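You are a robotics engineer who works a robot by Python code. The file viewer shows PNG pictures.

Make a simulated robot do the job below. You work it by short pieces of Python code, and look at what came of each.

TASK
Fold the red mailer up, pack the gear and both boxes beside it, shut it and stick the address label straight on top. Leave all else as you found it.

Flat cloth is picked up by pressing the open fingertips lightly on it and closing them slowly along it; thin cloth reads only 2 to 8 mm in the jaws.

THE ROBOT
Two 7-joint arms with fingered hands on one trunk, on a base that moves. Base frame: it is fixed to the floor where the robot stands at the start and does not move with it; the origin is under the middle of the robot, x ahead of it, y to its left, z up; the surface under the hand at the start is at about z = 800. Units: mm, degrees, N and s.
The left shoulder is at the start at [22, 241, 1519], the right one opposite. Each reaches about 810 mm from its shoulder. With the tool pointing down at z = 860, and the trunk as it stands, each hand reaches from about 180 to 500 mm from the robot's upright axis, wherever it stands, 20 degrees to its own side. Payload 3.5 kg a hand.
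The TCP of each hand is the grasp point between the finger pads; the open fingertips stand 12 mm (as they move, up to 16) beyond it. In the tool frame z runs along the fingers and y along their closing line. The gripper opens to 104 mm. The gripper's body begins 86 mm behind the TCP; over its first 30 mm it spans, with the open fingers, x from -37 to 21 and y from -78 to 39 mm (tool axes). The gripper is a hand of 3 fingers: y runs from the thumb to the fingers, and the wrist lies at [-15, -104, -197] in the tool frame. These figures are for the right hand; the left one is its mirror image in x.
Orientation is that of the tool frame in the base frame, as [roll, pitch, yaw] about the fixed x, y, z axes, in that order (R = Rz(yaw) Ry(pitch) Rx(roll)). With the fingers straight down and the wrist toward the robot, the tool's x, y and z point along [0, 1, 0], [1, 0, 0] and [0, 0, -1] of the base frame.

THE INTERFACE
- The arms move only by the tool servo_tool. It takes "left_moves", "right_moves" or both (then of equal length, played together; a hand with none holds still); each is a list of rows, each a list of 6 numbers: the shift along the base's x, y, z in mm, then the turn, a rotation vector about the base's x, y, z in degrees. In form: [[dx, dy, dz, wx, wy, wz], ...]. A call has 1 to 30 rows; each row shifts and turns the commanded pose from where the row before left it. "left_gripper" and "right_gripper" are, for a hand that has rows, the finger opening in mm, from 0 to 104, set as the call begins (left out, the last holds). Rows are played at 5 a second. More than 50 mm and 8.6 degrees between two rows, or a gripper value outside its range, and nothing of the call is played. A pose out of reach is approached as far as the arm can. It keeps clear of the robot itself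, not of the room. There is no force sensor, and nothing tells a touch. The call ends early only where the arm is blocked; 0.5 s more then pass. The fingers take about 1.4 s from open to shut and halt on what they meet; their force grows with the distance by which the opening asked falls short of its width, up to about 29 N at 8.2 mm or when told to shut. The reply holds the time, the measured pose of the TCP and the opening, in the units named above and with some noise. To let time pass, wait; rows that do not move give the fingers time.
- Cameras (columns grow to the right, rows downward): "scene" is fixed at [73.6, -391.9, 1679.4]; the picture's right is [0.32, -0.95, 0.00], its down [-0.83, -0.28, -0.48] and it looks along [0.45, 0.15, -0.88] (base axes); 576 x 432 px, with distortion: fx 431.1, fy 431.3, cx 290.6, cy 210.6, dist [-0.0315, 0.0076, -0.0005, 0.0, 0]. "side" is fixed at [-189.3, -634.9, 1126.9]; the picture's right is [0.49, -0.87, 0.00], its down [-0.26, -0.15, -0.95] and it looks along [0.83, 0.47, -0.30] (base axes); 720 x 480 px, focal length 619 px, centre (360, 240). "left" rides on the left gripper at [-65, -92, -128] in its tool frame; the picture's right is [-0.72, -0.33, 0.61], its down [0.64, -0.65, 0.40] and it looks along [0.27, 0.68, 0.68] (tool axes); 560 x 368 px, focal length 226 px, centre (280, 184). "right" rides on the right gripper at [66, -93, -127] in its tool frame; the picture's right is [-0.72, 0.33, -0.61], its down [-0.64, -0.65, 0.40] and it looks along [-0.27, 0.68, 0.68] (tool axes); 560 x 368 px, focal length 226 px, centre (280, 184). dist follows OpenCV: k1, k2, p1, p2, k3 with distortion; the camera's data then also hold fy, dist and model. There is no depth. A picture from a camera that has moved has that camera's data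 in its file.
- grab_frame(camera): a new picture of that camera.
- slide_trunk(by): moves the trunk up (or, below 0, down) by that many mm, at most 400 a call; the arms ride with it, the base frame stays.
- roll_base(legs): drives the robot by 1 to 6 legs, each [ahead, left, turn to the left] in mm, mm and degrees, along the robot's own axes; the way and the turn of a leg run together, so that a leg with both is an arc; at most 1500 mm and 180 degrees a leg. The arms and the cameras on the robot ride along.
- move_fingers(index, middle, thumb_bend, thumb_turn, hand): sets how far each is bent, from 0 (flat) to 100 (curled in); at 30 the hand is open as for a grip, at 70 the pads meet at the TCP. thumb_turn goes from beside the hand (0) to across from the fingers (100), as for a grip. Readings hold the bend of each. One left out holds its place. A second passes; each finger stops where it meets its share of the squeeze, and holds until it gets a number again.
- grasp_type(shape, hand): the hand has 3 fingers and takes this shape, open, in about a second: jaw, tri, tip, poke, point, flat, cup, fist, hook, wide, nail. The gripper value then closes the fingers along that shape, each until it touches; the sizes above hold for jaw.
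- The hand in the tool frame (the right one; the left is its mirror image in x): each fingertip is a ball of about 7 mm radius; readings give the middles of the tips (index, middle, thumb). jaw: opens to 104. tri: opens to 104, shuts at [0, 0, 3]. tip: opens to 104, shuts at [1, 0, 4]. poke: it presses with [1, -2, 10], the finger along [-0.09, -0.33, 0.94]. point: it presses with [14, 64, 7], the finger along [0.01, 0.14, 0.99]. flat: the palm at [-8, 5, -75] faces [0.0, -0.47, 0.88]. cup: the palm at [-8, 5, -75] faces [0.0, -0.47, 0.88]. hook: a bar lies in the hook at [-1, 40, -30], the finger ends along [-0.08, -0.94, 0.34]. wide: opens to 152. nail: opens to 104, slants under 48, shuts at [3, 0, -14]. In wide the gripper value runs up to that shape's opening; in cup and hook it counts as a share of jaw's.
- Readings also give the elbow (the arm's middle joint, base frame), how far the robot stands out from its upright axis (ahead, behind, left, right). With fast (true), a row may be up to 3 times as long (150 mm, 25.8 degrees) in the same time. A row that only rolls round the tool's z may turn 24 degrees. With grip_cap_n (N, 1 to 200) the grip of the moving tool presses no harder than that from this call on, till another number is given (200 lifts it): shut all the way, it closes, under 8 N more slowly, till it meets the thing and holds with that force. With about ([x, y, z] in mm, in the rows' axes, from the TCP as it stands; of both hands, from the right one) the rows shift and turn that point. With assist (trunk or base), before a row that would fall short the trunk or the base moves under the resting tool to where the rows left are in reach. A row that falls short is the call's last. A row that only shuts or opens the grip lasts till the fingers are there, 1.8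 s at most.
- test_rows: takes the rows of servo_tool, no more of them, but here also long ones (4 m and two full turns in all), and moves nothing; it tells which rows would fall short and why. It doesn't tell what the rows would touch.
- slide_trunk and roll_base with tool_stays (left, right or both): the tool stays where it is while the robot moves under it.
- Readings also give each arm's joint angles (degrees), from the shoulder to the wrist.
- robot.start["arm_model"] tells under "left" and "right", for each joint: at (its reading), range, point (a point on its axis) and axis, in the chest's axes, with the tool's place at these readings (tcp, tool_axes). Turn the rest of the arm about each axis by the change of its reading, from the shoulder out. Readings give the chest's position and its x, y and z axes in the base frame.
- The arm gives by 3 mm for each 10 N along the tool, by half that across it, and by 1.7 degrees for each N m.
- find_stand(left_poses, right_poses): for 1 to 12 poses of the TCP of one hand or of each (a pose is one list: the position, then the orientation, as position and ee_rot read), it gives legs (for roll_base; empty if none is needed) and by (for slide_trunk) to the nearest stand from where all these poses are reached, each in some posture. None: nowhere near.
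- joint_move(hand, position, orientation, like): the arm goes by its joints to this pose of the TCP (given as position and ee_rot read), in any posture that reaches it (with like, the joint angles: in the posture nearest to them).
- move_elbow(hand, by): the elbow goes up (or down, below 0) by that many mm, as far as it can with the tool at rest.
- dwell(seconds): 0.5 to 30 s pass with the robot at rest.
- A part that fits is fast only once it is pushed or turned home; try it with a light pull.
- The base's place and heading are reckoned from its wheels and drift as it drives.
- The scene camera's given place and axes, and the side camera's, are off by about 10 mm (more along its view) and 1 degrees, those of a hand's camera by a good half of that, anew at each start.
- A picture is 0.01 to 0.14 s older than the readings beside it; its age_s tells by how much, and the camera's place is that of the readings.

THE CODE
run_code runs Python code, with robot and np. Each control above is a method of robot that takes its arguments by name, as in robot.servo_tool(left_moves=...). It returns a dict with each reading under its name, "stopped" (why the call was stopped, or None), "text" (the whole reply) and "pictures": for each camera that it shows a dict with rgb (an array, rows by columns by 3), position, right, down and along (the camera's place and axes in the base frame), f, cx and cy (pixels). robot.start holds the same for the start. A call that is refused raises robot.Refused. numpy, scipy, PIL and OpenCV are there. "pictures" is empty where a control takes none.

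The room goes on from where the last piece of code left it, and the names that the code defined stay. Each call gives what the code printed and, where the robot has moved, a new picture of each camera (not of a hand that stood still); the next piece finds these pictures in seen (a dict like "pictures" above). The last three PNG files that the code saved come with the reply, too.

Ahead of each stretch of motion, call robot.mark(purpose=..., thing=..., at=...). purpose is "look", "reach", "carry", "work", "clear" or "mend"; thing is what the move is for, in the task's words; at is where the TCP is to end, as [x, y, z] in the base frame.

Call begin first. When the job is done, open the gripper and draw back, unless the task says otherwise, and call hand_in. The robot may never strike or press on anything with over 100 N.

Request:
begin()

```text
The code runs in /workdir/runs/start0.
clock: 0.0
left_position: [279.5, -41.9, 1052.7]
left_ee_rot: [180.0, 0.0, 90.0]
left_opening: 103.4
left_shape: jaw
left_bend: [30.0, 30.0, 30.0, 97.0]
left_fingertips: [[-5.5, 58.3, 2.9], [11.0, 58.6, 4.2], [0.0, -59.5, 1.8]]
left_joint angles: [8.6, 3.7, -68.2, 102.3, -25.1, -87.7, 66.9]
left_elbow: [76.9, 232.1, 1220.9]
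right_position: [370.0, -458.8, 1030.4]
right_ee_rot: [-180.0, 0.1, 90.1]
right_opening: 103.8
right_shape: jaw
right_bend: [30.0, 30.0, 30.0, 97.0]
right_fingertips: [[5.7, 57.5, 3.2], [-11.1, 59.1, 3.9], [-0.4, -59.4, 2.4]]
right_joint angles: [-12.0, 33.4, 12.5, 91.6, 42.3, -49.7, -12.4]
right_elbow: [-3.6, -413.0, 1268.8]
trunk travel left (down, up): [-613.0, 141.0]
robot x, y, heading: [-1.4, 3.9, -0.2]
stands out: [446.0, 240.0, 305.0, 516.0]
chest position: [2.0, -0.6, 1519.1]
chest axes: [[1.0, 0.0, -0.0044], [0.0, 1.0, 0.0], [0.0044, 0.0, 1.0]]
at 0 s; pictures: scene, right, left, side
```

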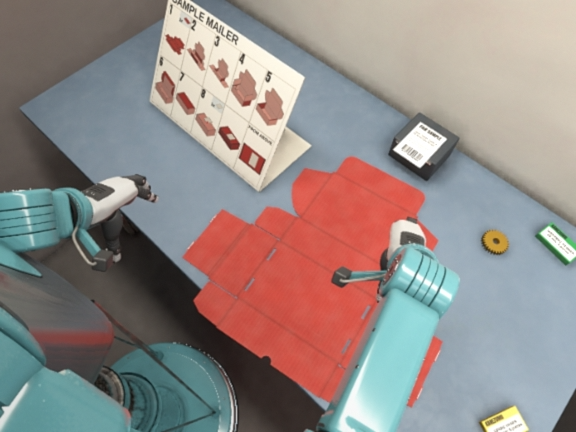

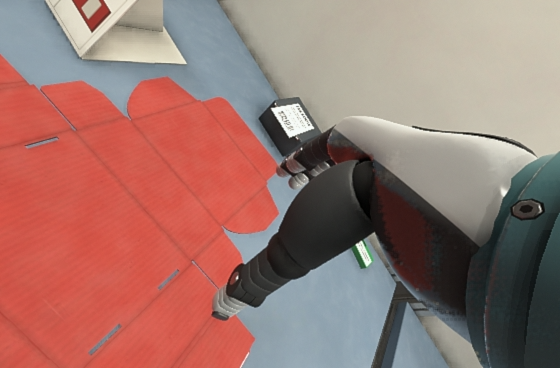

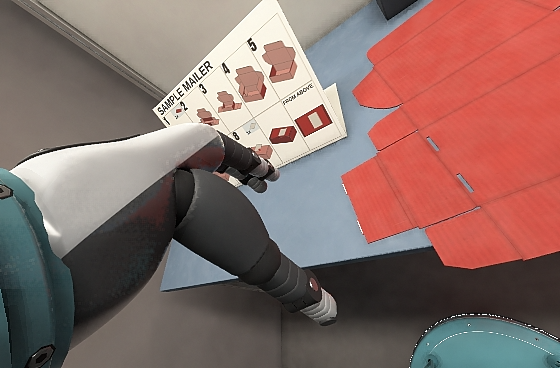

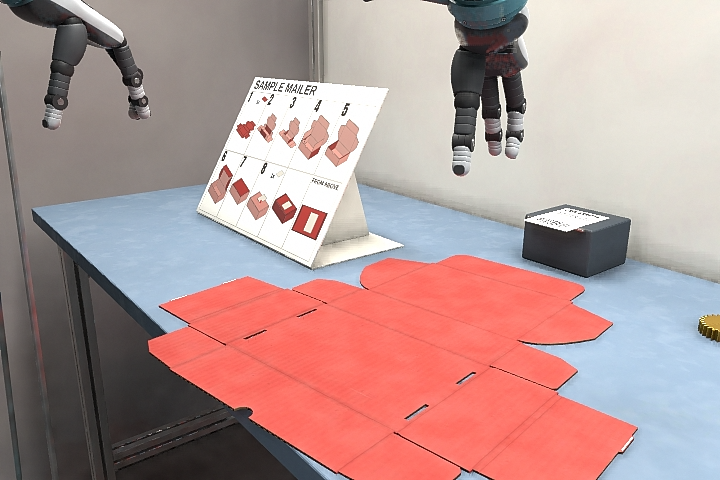

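```python
import numpy as np, cv2, os
from PIL import Image
print(os.getcwd())
S=robot.start
print(S.keys())
for k,v in S['pictures'].items():
    print(k,{a:(b if a!='rgb' else b.shape) for a,b in v.items()})
print(S['arm_model'])
def crop(p,box,s,name):
    im=Image.fromarray(p['rgb'] if isinstance(p,dict) else p).crop(box)
    im=im.resize((int(im.width*s),int(im.height*s)),Image.LANCZOS); im.save(name)
P=S['pictures']
crop(P['scene'],(140,0,320,200),5,'a.png')
crop(P['side'],(190,70,410,280),5,'b.png')
crop(P['left'],(140,0,360,200),5,'c.png')
```

```text
/workdir/runs/start0
dict_keys(['stopped', 'text', 'clock', 'left_position', 'left_ee_rot', 'left_opening', 'left_shape', 'left_bend', 'left_fingertips', 'left_joint angles', 'left_elbow', 'right_position', 'right_ee_rot', 'right_opening', 'right_shape', 'right_bend', 'right_fingertips', 'right_joint angles', 'right_elbow', 'trunk travel left (down, up)', 'robot x, y, heading', 'stands out', 'chest position', 'chest axes', 'pictures', 'arm_model'])
scene {'position': array([  73.6, -391.9, 1679.4]), 'right': array([ 0.3207, -0.9472,  0.    ]), 'down': array([-0.8311, -0.2814, -0.4797]), 'along': array([ 0.4543,  0.1538, -0.8775]), 'f': 431.1, 'cx': 290.6, 'cy': 210.6, 'fy': 431.3, 'dist': array([-0.0315,  0.0076, -0.0005,  0.    ,  0.    ]), 'model': 'radial', 'age_s': 0.108, 'rgb': (432, 576, 3)}
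right {'position': array([ 277. , -393.5, 1158.9]), 'right': array([ 0.3258, -0.7177,  0.6155]), 'down': array([-0.6531, -0.6415, -0.4024]), 'along': array([ 0.6836, -0.2709, -0.6776]), 'f': 226.3, 'cx': 280.0, 'cy': 184.0, 'age_s': 0.042, 'rgb': (368, 560, 3)}
left {'position': array([ 188.7, -105.7, 1182.5]), 'right': array([-0.3266, -0.7188, -0.6137]), 'down': array([-0.6525,  0.6413, -0.4038]), 'along': array([ 0.6839,  0.2686, -0.6785]), 'f': 226.3, 'cx': 280.0, 'cy': 184.0, 'age_s': 0.045, 'rgb': (368, 560, 3)}
side {'position': array([-189.3, -634.9, 1126.9]), 'right': array([ 0.4901, -0.8717,  0.    ]), 'down': array([-0.2639, -0.1483, -0.9531]), 'along': array([ 0.8308,  0.4671, -0.3027]), 'f': 618.6, 'cx': 360.0, 'cy': 240.0, 'age_s': 0.095, 'rgb': (480, 720, 3)}
{'left': {'at': [8.57, 3.72, -68.19, 102.27, -25.12, -87.73, 66.89], 'range': [[-66.0, 170.0], [-23.0, 147.0], [-147.0, 147.0], [2.0, 144.0], [-164.0, 164.0], [-115.0, 115.0], [-172.0, 172.0]], 'point': [[20.0, 173.5, 0.0], [20.0, 240.5, 0.0], [33.5, 246.4, -89.3], [75.7, 233.5, -297.7], [112.1, 147.7, -307.1], [175.7, -26.3, -268.2], [209.0, -26.2, -312.0]], 'axis': [[0.0, -1.0, 0.0], [0.9888, 0.0, 0.149], [-0.1487, -0.0649, 0.9867], [-0.9145, -0.3707, -0.1622], [-0.3361, 0.9191, -0.2057], [-0.7323, -0.3924, -0.5565], [-0.605, 0.0, 0.7962]], 'slides': [False, False, False, False, False, False, False], 'tcp': [281.0, -41.3, -465.0], 'tool_axes': [[0.0002, 1.0, 0.0002], [1.0, -0.0002, 0.004], [0.004, 0.0002, -1.0]]}, 'right': {'at': [-12.0, 33.44, 12.46, 91.63, 42.33, -49.73, -12.39], 'range': [[-66.0, 170.0], [-23.0, 147.0], [-147.0, 147.0], [2.0, 144.0], [-164.0, 164.0], [-115.0, 115.0], [-172.0, 172.0]], 'point': [[20.0, -173.5, 0.0], [20.0, -240.5, 0.0], [4.3, -290.4, -73.8], [-4.2, -411.9, -248.7],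 [79.3, -442.5, -277.8], [265.7, -473.7, -289.8], [299.0, -473.7, -333.6]], 'axis': [[0.0, -1.0, 0.0], [-0.9781, 0.0, 0.2079], [-0.1735, -0.5511, -0.8162], [-0.0992, -0.8148, 0.5713], [0.9844, -0.1644, -0.0634], [-0.1714, -0.9768, -0.1287], [0.6051, -0.0013, -0.7961]], 'slides': [False, False, False, False, False, False, False], 'tcp': [370.9, -458.8, -486.7], 'tool_axes': [[0.0005, 1.0, -0.0012], [1.0, -0.0005, 0.0041], [0.0041, -0.0012, -1.0]]}}
at 0 s; pictures: a.png, b.png, c.png
```

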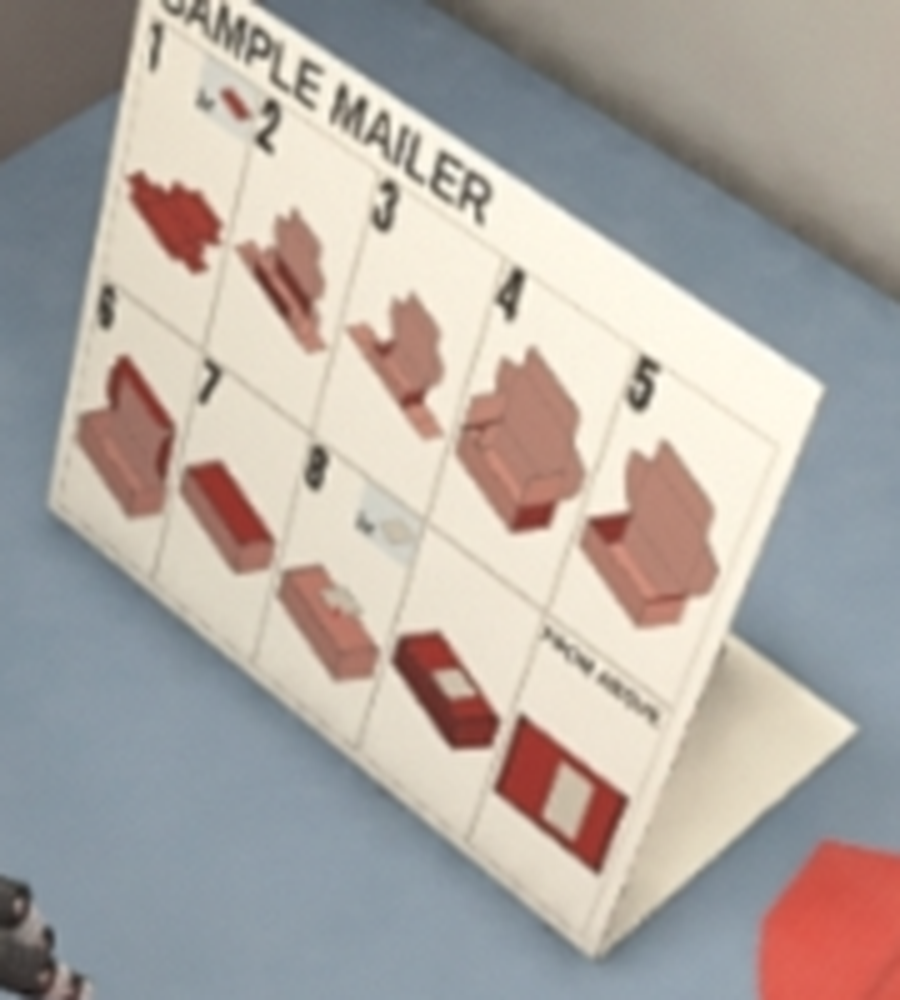

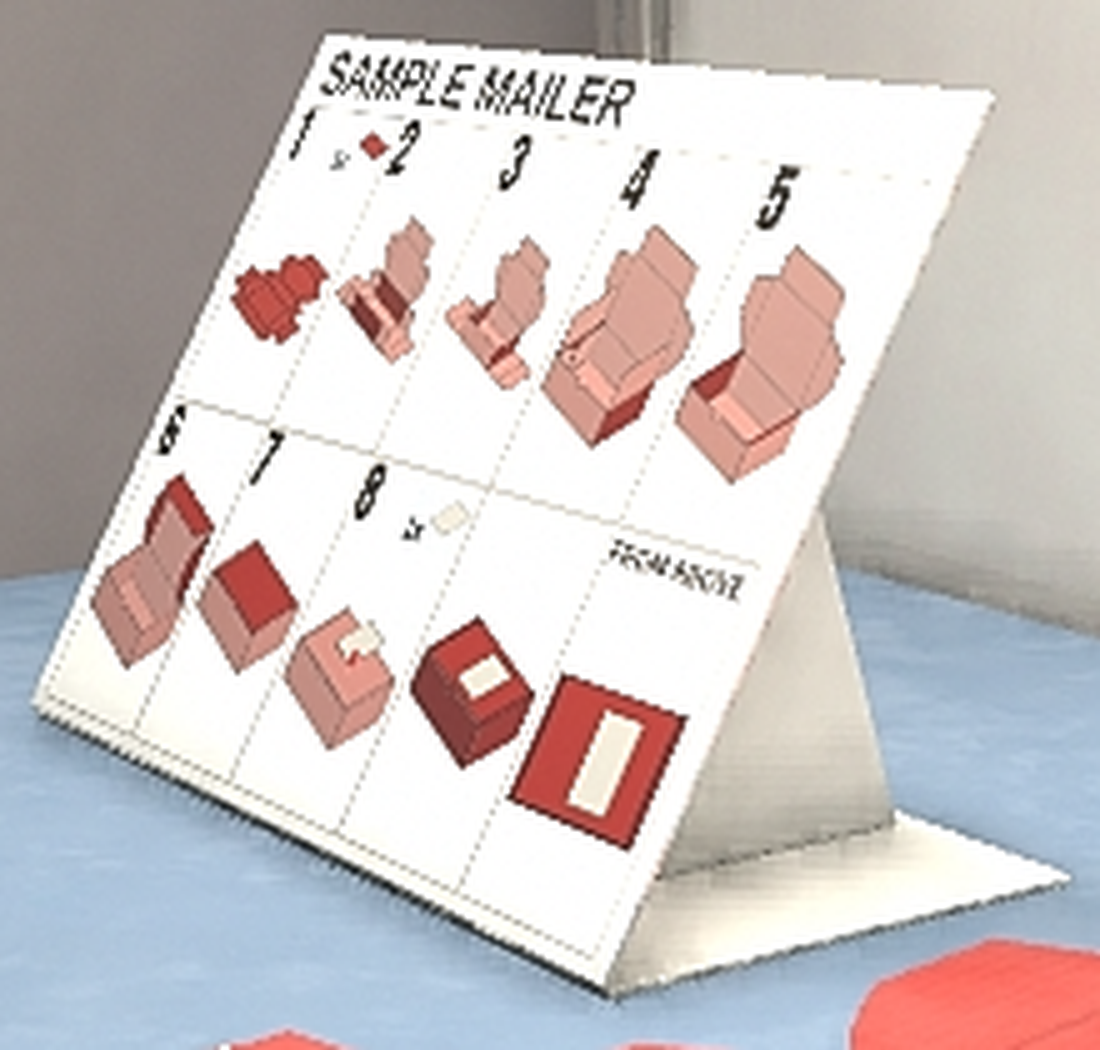

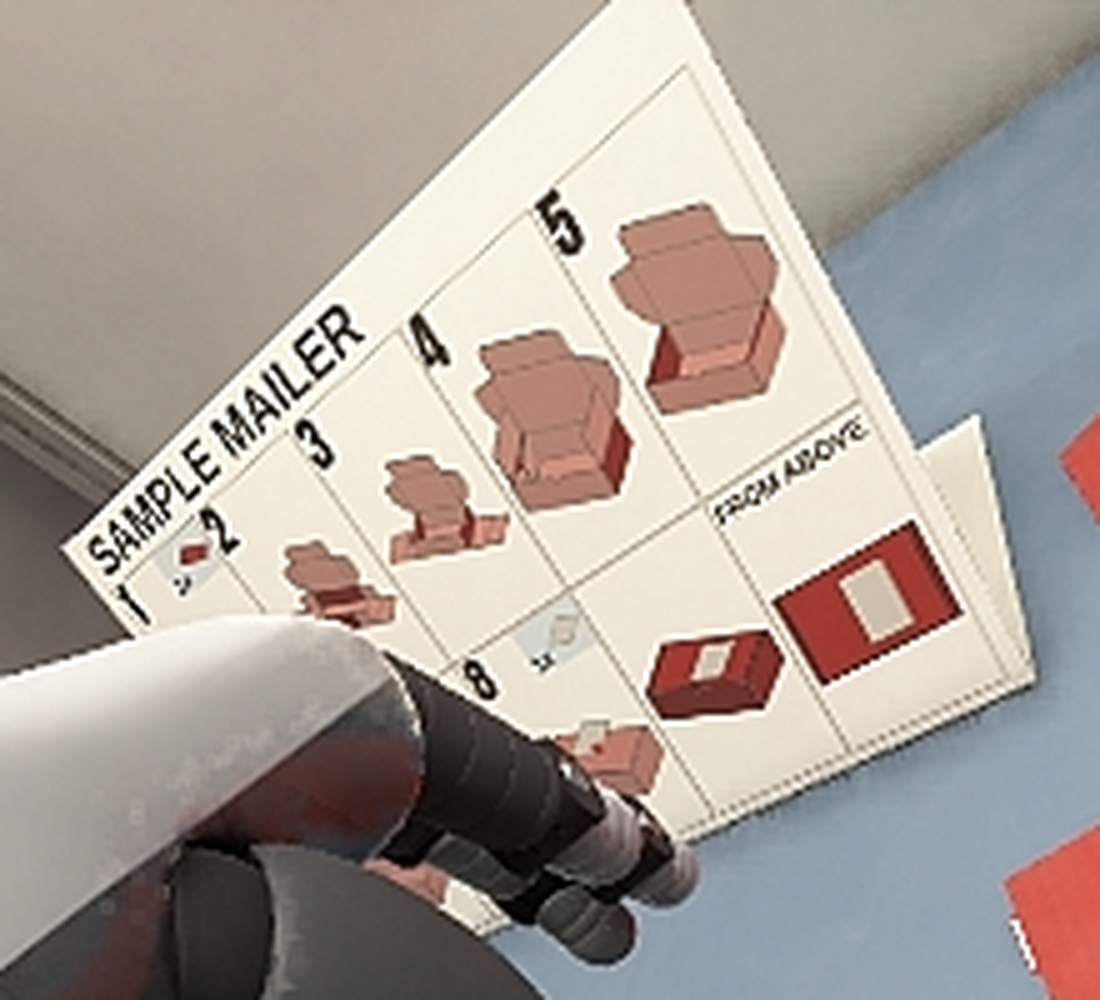

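```python
from scipy.spatial.transform import Rotation as Rot
def grab(cam,n=1):
    ps=[robot.grab_frame(camera=cam)['pictures'][cam] for _ in range(n)]
    p=dict(ps[-1]); p['rgb']=np.clip(np.mean([q['rgb'].astype(float) for q in ps],0)+.5,0,255).astype(np.uint8)
    return p
def proj(p,X):
    X=np.atleast_2d(np.array(X,float)); d=X-p['position']
    z=d@p['along']; x=d@p['right']/z; y=d@p['down']/z
    if 'dist' in p:
        k1,k2,p1,p2,k3=p['dist']; r2=x*x+y*y; f=1+k1*r2+k2*r2**2+k3*r2**3
        x,y=x*f+2*p1*x*y+p2*(r2+2*x*x), y*f+p1*(r2+2*y*y)+2*p2*x*y
    return np.stack([p['f']*x+p['cx'],p.get('fy',p['f'])*y+p['cy']],-1)
def ray(p,u,v):
    x=(u-p['cx'])/p['f']; y=(v-p['cy'])/p.get('fy',p['f'])
    if 'dist' in p:
        k1,k2,p1,p2,k3=p['dist']; x0,y0=x,y
        for i in range(10):
            r2=x*x+y*y; f=1+k1*r2+k2*r2**2+k3*r2**3
            x,y=(x0-(2*p1*x*y+p2*(r2+2*x*x)))/f,(y0-(p1*(r2+2*y*y)+2*p2*x*y))/f
    d=p['along']+x*p['right']+y*p['down']; return d/np.linalg.norm(d)
def onz(p,u,v,z):
    d=ray(p,u,v); return p['position']+d*(z-p['position'][2])/d[2]
def tri(obs):
    A=np.zeros((3,3));b=np.zeros(3)
    for p,u,v in obs:
        d=ray(p,u,v);M=np.eye(3)-np.outer(d,d);A+=M;b+=M@p['position']
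    X=np.linalg.solve(A,b); return X,[np.round(proj(p,X)[0]-[u,v],1) for p,u,v in obs]
def ortho(p,z,xr,yr,s,name=None,grid=50):
    xs=np.arange(xr[1],xr[0],-1/s); ys=np.arange(yr[1],yr[0],-1/s)
    Y,X=np.meshgrid(ys,xs)
    W=np.stack([X.ravel(),Y.ravel(),np.full(X.size,z)],-1)
    uv=proj(p,W)-0.5; uv[(W-p['position'])@p['along']<1]=-10
    im=cv2.remap(p['rgb'],uv[:,0].reshape(X.shape).astype(np.float32),uv[:,1].reshape(X.shape).astype(np.float32),cv2.INTER_CUBIC)
    if grid:
        o=im.copy()
        for x in range(int(np.ceil(xr[0]/grid))*grid,int(xr[1])+1,grid):
            r=int(round((xr[1]-x)*s)); cv2.line(o,(0,r),(im.shape[1],r),(255,255,0),1)
        for y in range(int(np.ceil(yr[0]/grid))*grid,int(yr[1])+1,grid):
            c=int(round((yr[1]-y)*s)); cv2.line(o,(c,0),(c,im.shape[0]),(255,255,0),1)
        im=cv2.addWeighted(o,.3,im,.7,0)
        for x in range(int(np.ceil(xr[0]/grid))*grid,int(xr[1])+1,grid):
            cv2.putText(im,str(x),(2,int(round((xr[1]-x)*s))-2),0,.4,(255,255,0),1)
        for y in range(int(np.ceil(yr[0]/grid))*grid,int(yr[1])+1,grid):
            cv2.putText(im,str(y),(int(round((yr[1]-y)*s))+2,12),0,.4,(255,255,0),1)
    if name: Image.fromarray(im).save(name)
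    return im
P0={c:grab(c,6) for c in ['scene','side','left','right']}
ortho(P0['scene'],800,(200,800),(-900,50),1.4,'a.png')
ortho(P0['side'],800,(200,800),(-900,50),1.4,'b.png')
ortho(P0['right'],800,(200,800),(-900,50),1.4,'c.png')
print(robot.grab_frame(camera='scene')['text'])
```

```text
taken
at 0 s; pictures: a.png, b.png, c.png
```

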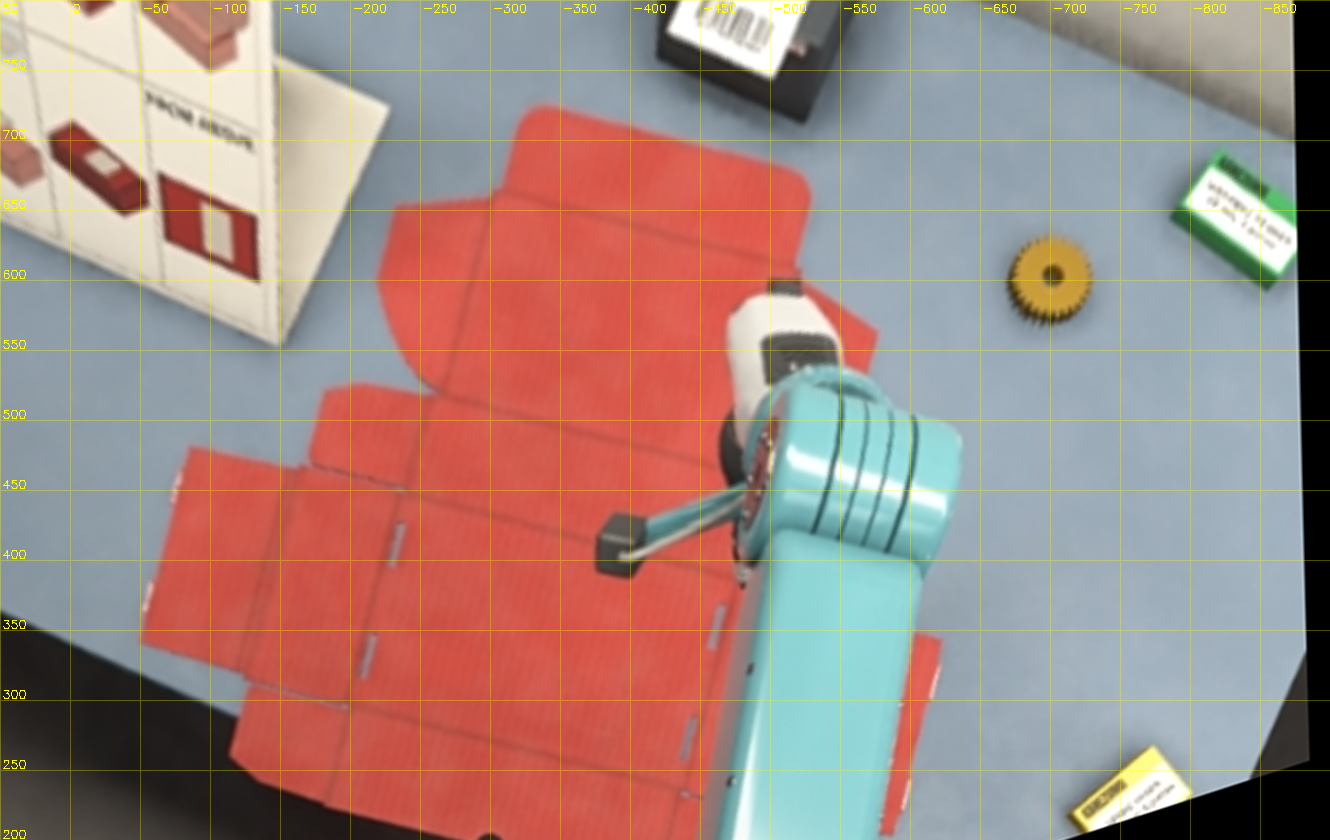

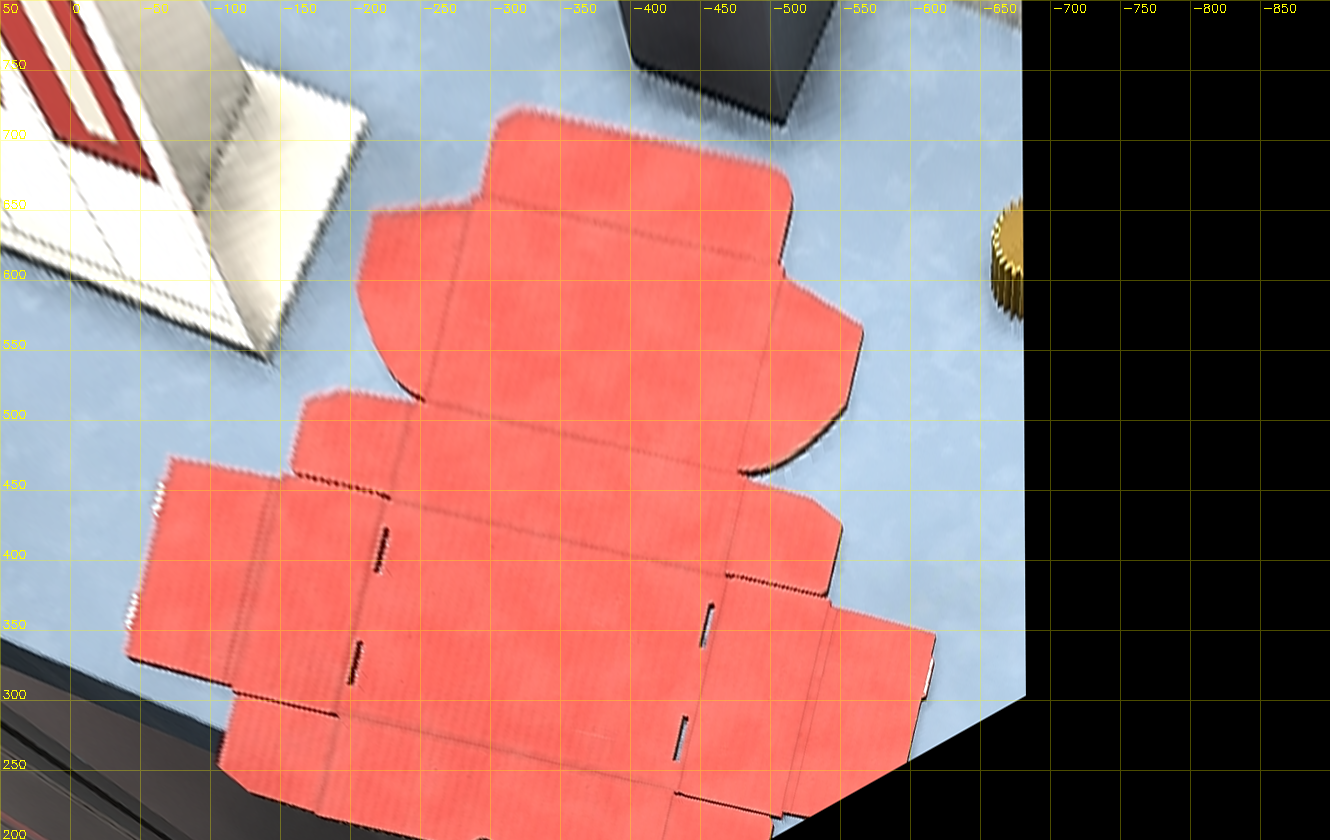

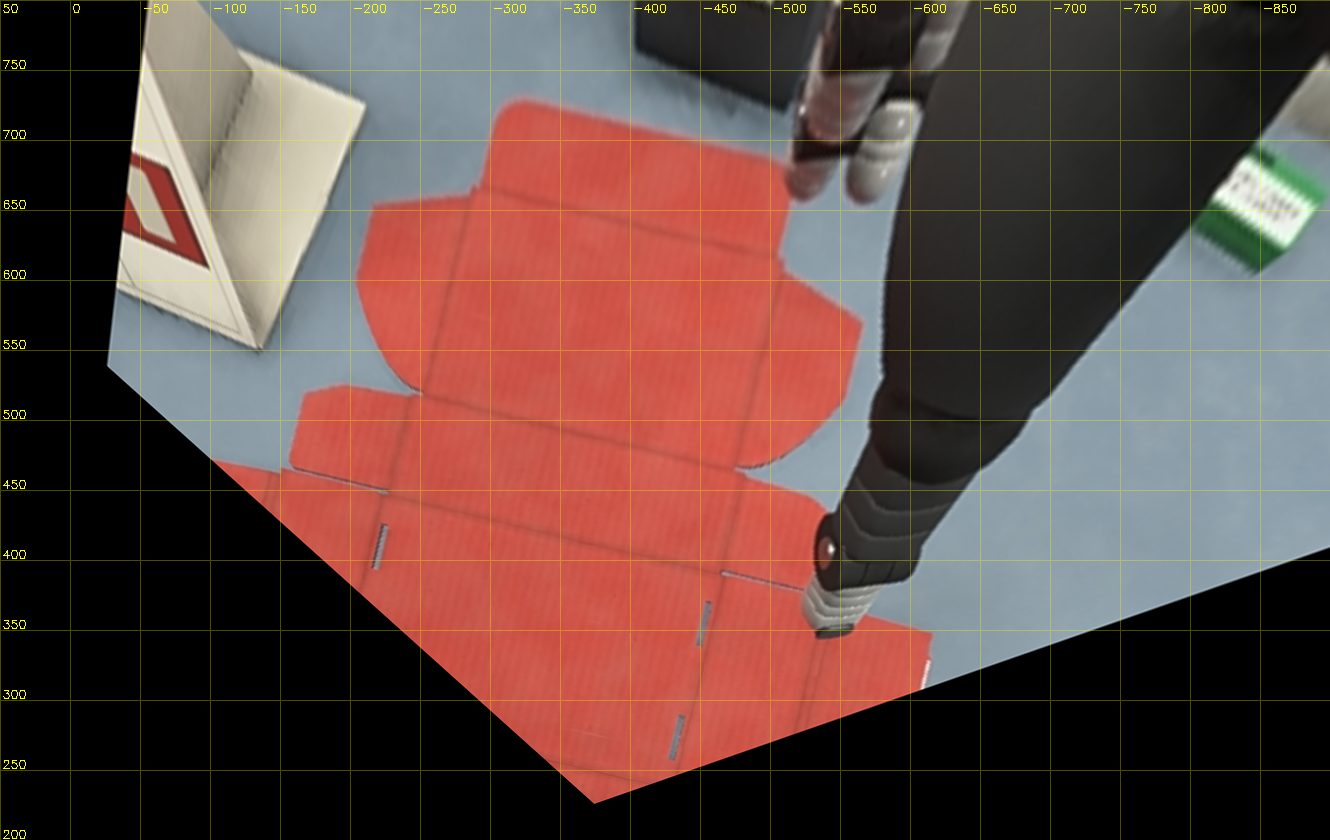

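```python
def zoom(p,box,s,name,step=20,marks=None):
    rgb=p['rgb'] if isinstance(p,dict) else p
    im=np.array(Image.fromarray(rgb).crop(box).resize((int((box[2]-box[0])*s),int((box[3]-box[1])*s)),Image.BICUBIC))
    if step:
        for u in range(int(np.ceil(box[0]/step))*step,box[2],step):
            c=int((u-box[0])*s); cv2.line(im,(c,0),(c,8),(255,255,0),1); cv2.putText(im,str(u),(c+2,20),0,.4,(255,255,0),1)
        for v in range(int(np.ceil(box[1]/step))*step,box[3],step):
            r=int((v-box[1])*s); cv2.line(im,(0,r),(8,r),(255,255,0),1); cv2.putText(im,str(v),(10,r+4),0,.4,(255,255,0),1)
    if marks is not None:
        for u,v in marks:
            cv2.drawMarker(im,(int((u-box[0])*s),int((v-box[1])*s)),(0,255,0),cv2.MARKER_CROSS,8,1)
    if name: Image.fromarray(im).save(name)
    return im
zoom(P0['scene'],(170,140,470,432),4,'a.png')
zoom(P0['side'],(130,230,670,480),3,'b.png')
zoom(P0['left'],(320,0,560,290),4,'c.png')
```

```text
at 0 s; pictures: a.png, b.png, c.png
```

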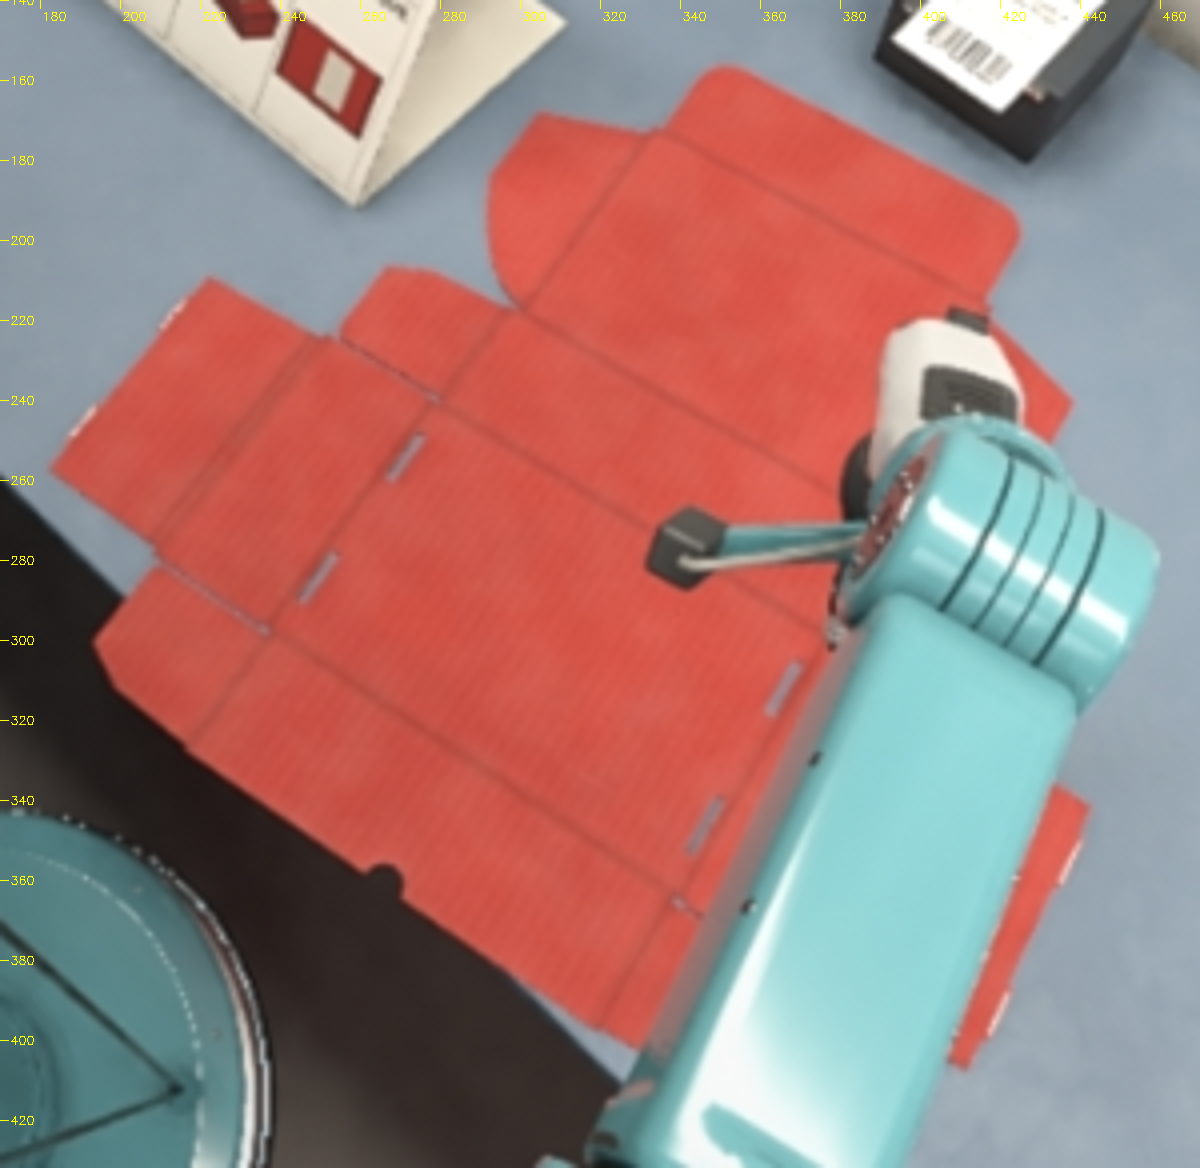

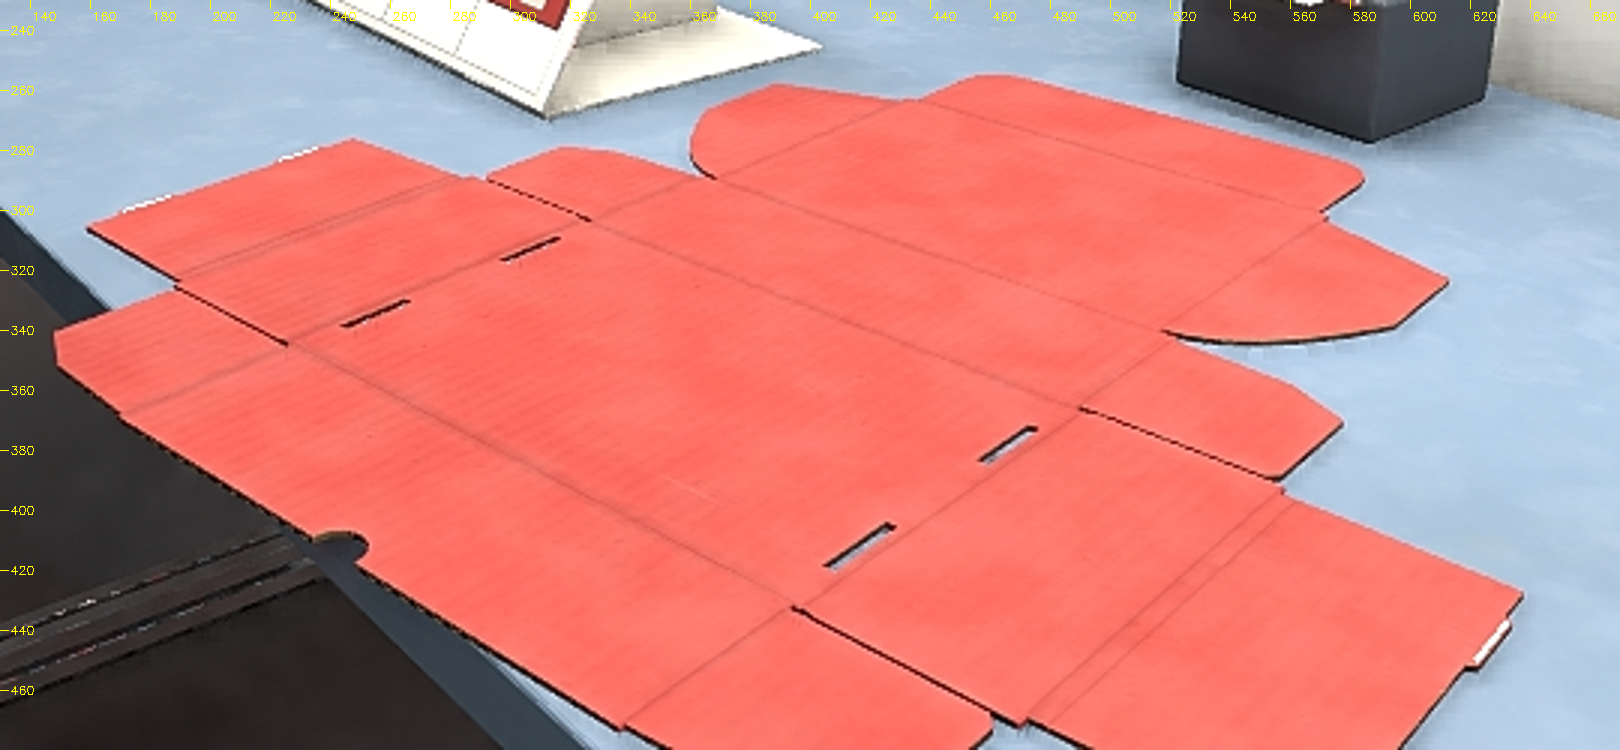

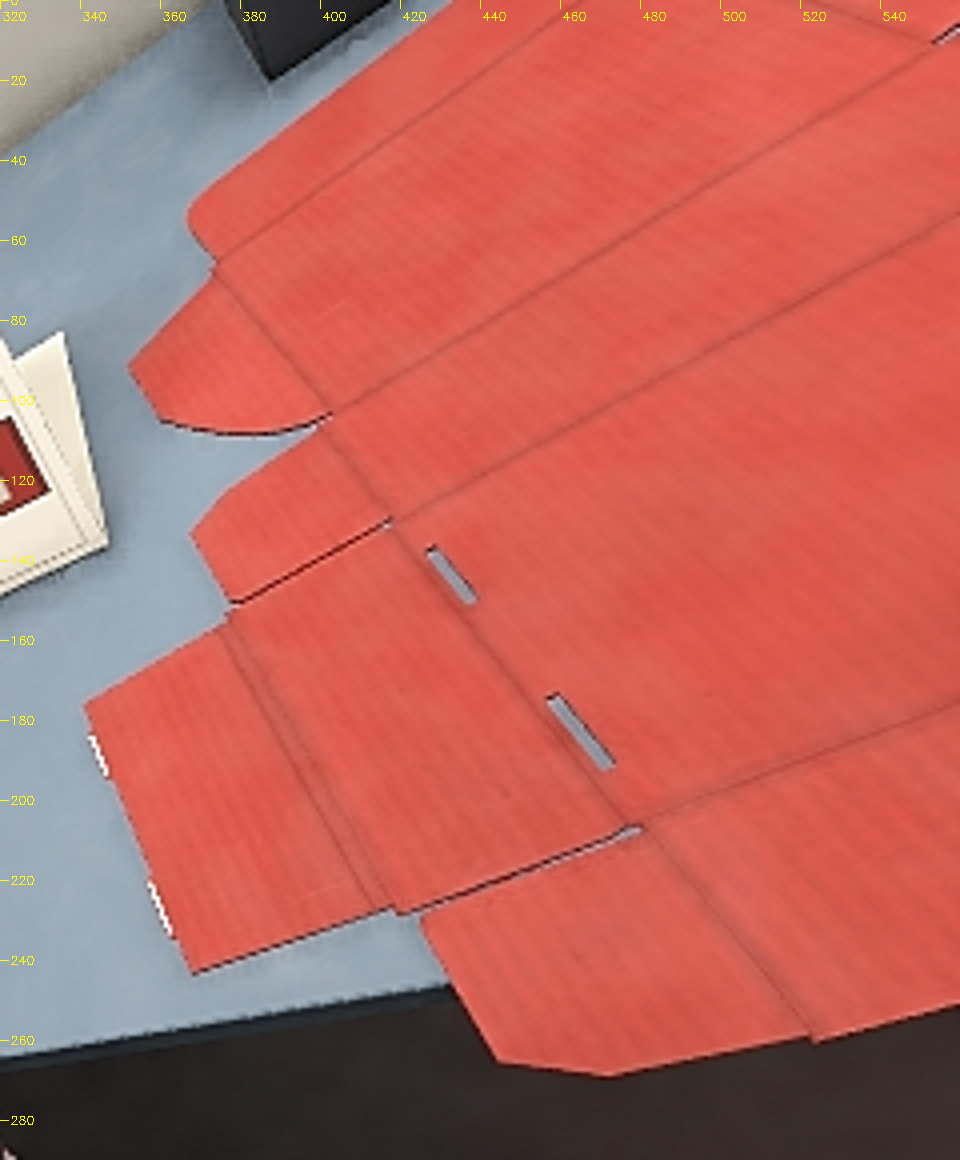

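```python
def Rm(e): return Rot.from_euler('xyz',e,degrees=True).as_matrix()
def tipsW(r,h):
    return np.array(r[h+'_position'])+np.array(r[h+'_fingertips'])@Rm(r[h+'_ee_rot']).T
T=np.vstack([tipsW(S,'left'),tipsW(S,'right')]); print(T)
zoom(P0['right'],(0,60,300,368),4,'a.png',marks=proj(P0['right'],T[3:]))
a=zoom(P0['side'],(20,60,180,180),5,None,marks=proj(P0['side'],T))
b=zoom(P0['side'],(420,80,580,200),5,None,marks=proj(P0['side'],T))
c=zoom(P0['scene'],(80,160,240,280),5,None,marks=proj(P0['scene'],T))
d=zoom(P0['side'],(500,180,660,300),5,None)
Image.fromarray(np.vstack([np.hstack([a,b]),np.hstack([c,d])])).save('b.png')
a=zoom(P0['scene'],(376,100,576,280),5,None)
b=zoom(P0['scene'],(456,252,576,432),5,None)
Image.fromarray(np.hstack([a,b])).save('c.png')
print(proj(P0['side'],T),proj(P0['scene'],T),proj(P0['right'],T[3:]),proj(P0['left'],T[:3]))
```

```text
[[ 337.8         -47.4        1049.8       ]
 [ 338.1         -30.9        1048.5       ]
 [ 220.          -41.9        1050.9       ]
 [ 427.48997381 -453.00524602 1027.1900565 ]
 [ 429.11929498 -469.80362405 1026.51937908]
 [ 310.60079591 -459.30786007 1028.00070179]]
[[146.59605395 111.56351556]
 [137.15482576 111.93479112]
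 [ 54.27682011 120.61747235]
 [501.6757459  146.64207272]
 [518.4850227  148.38569545]
 [467.86180193 165.2630586 ]] [[147.53337064 201.98511094]
 [139.19212791 199.51556713]
 [109.08837653 262.45724535]
 [392.49499309 231.96799102]
 [402.41855793 234.19533503]
 [380.48239332 297.0457924 ]] [[291.59428622 176.27092529]
 [304.11563554 187.02945802]
 [240.87006093 311.47627038]] [[270.01358002 177.11758233]
 [258.42516538 188.87761904]
 [323.69194479 314.34837584]]
at 0 s; pictures: a.png, b.png, c.png
```

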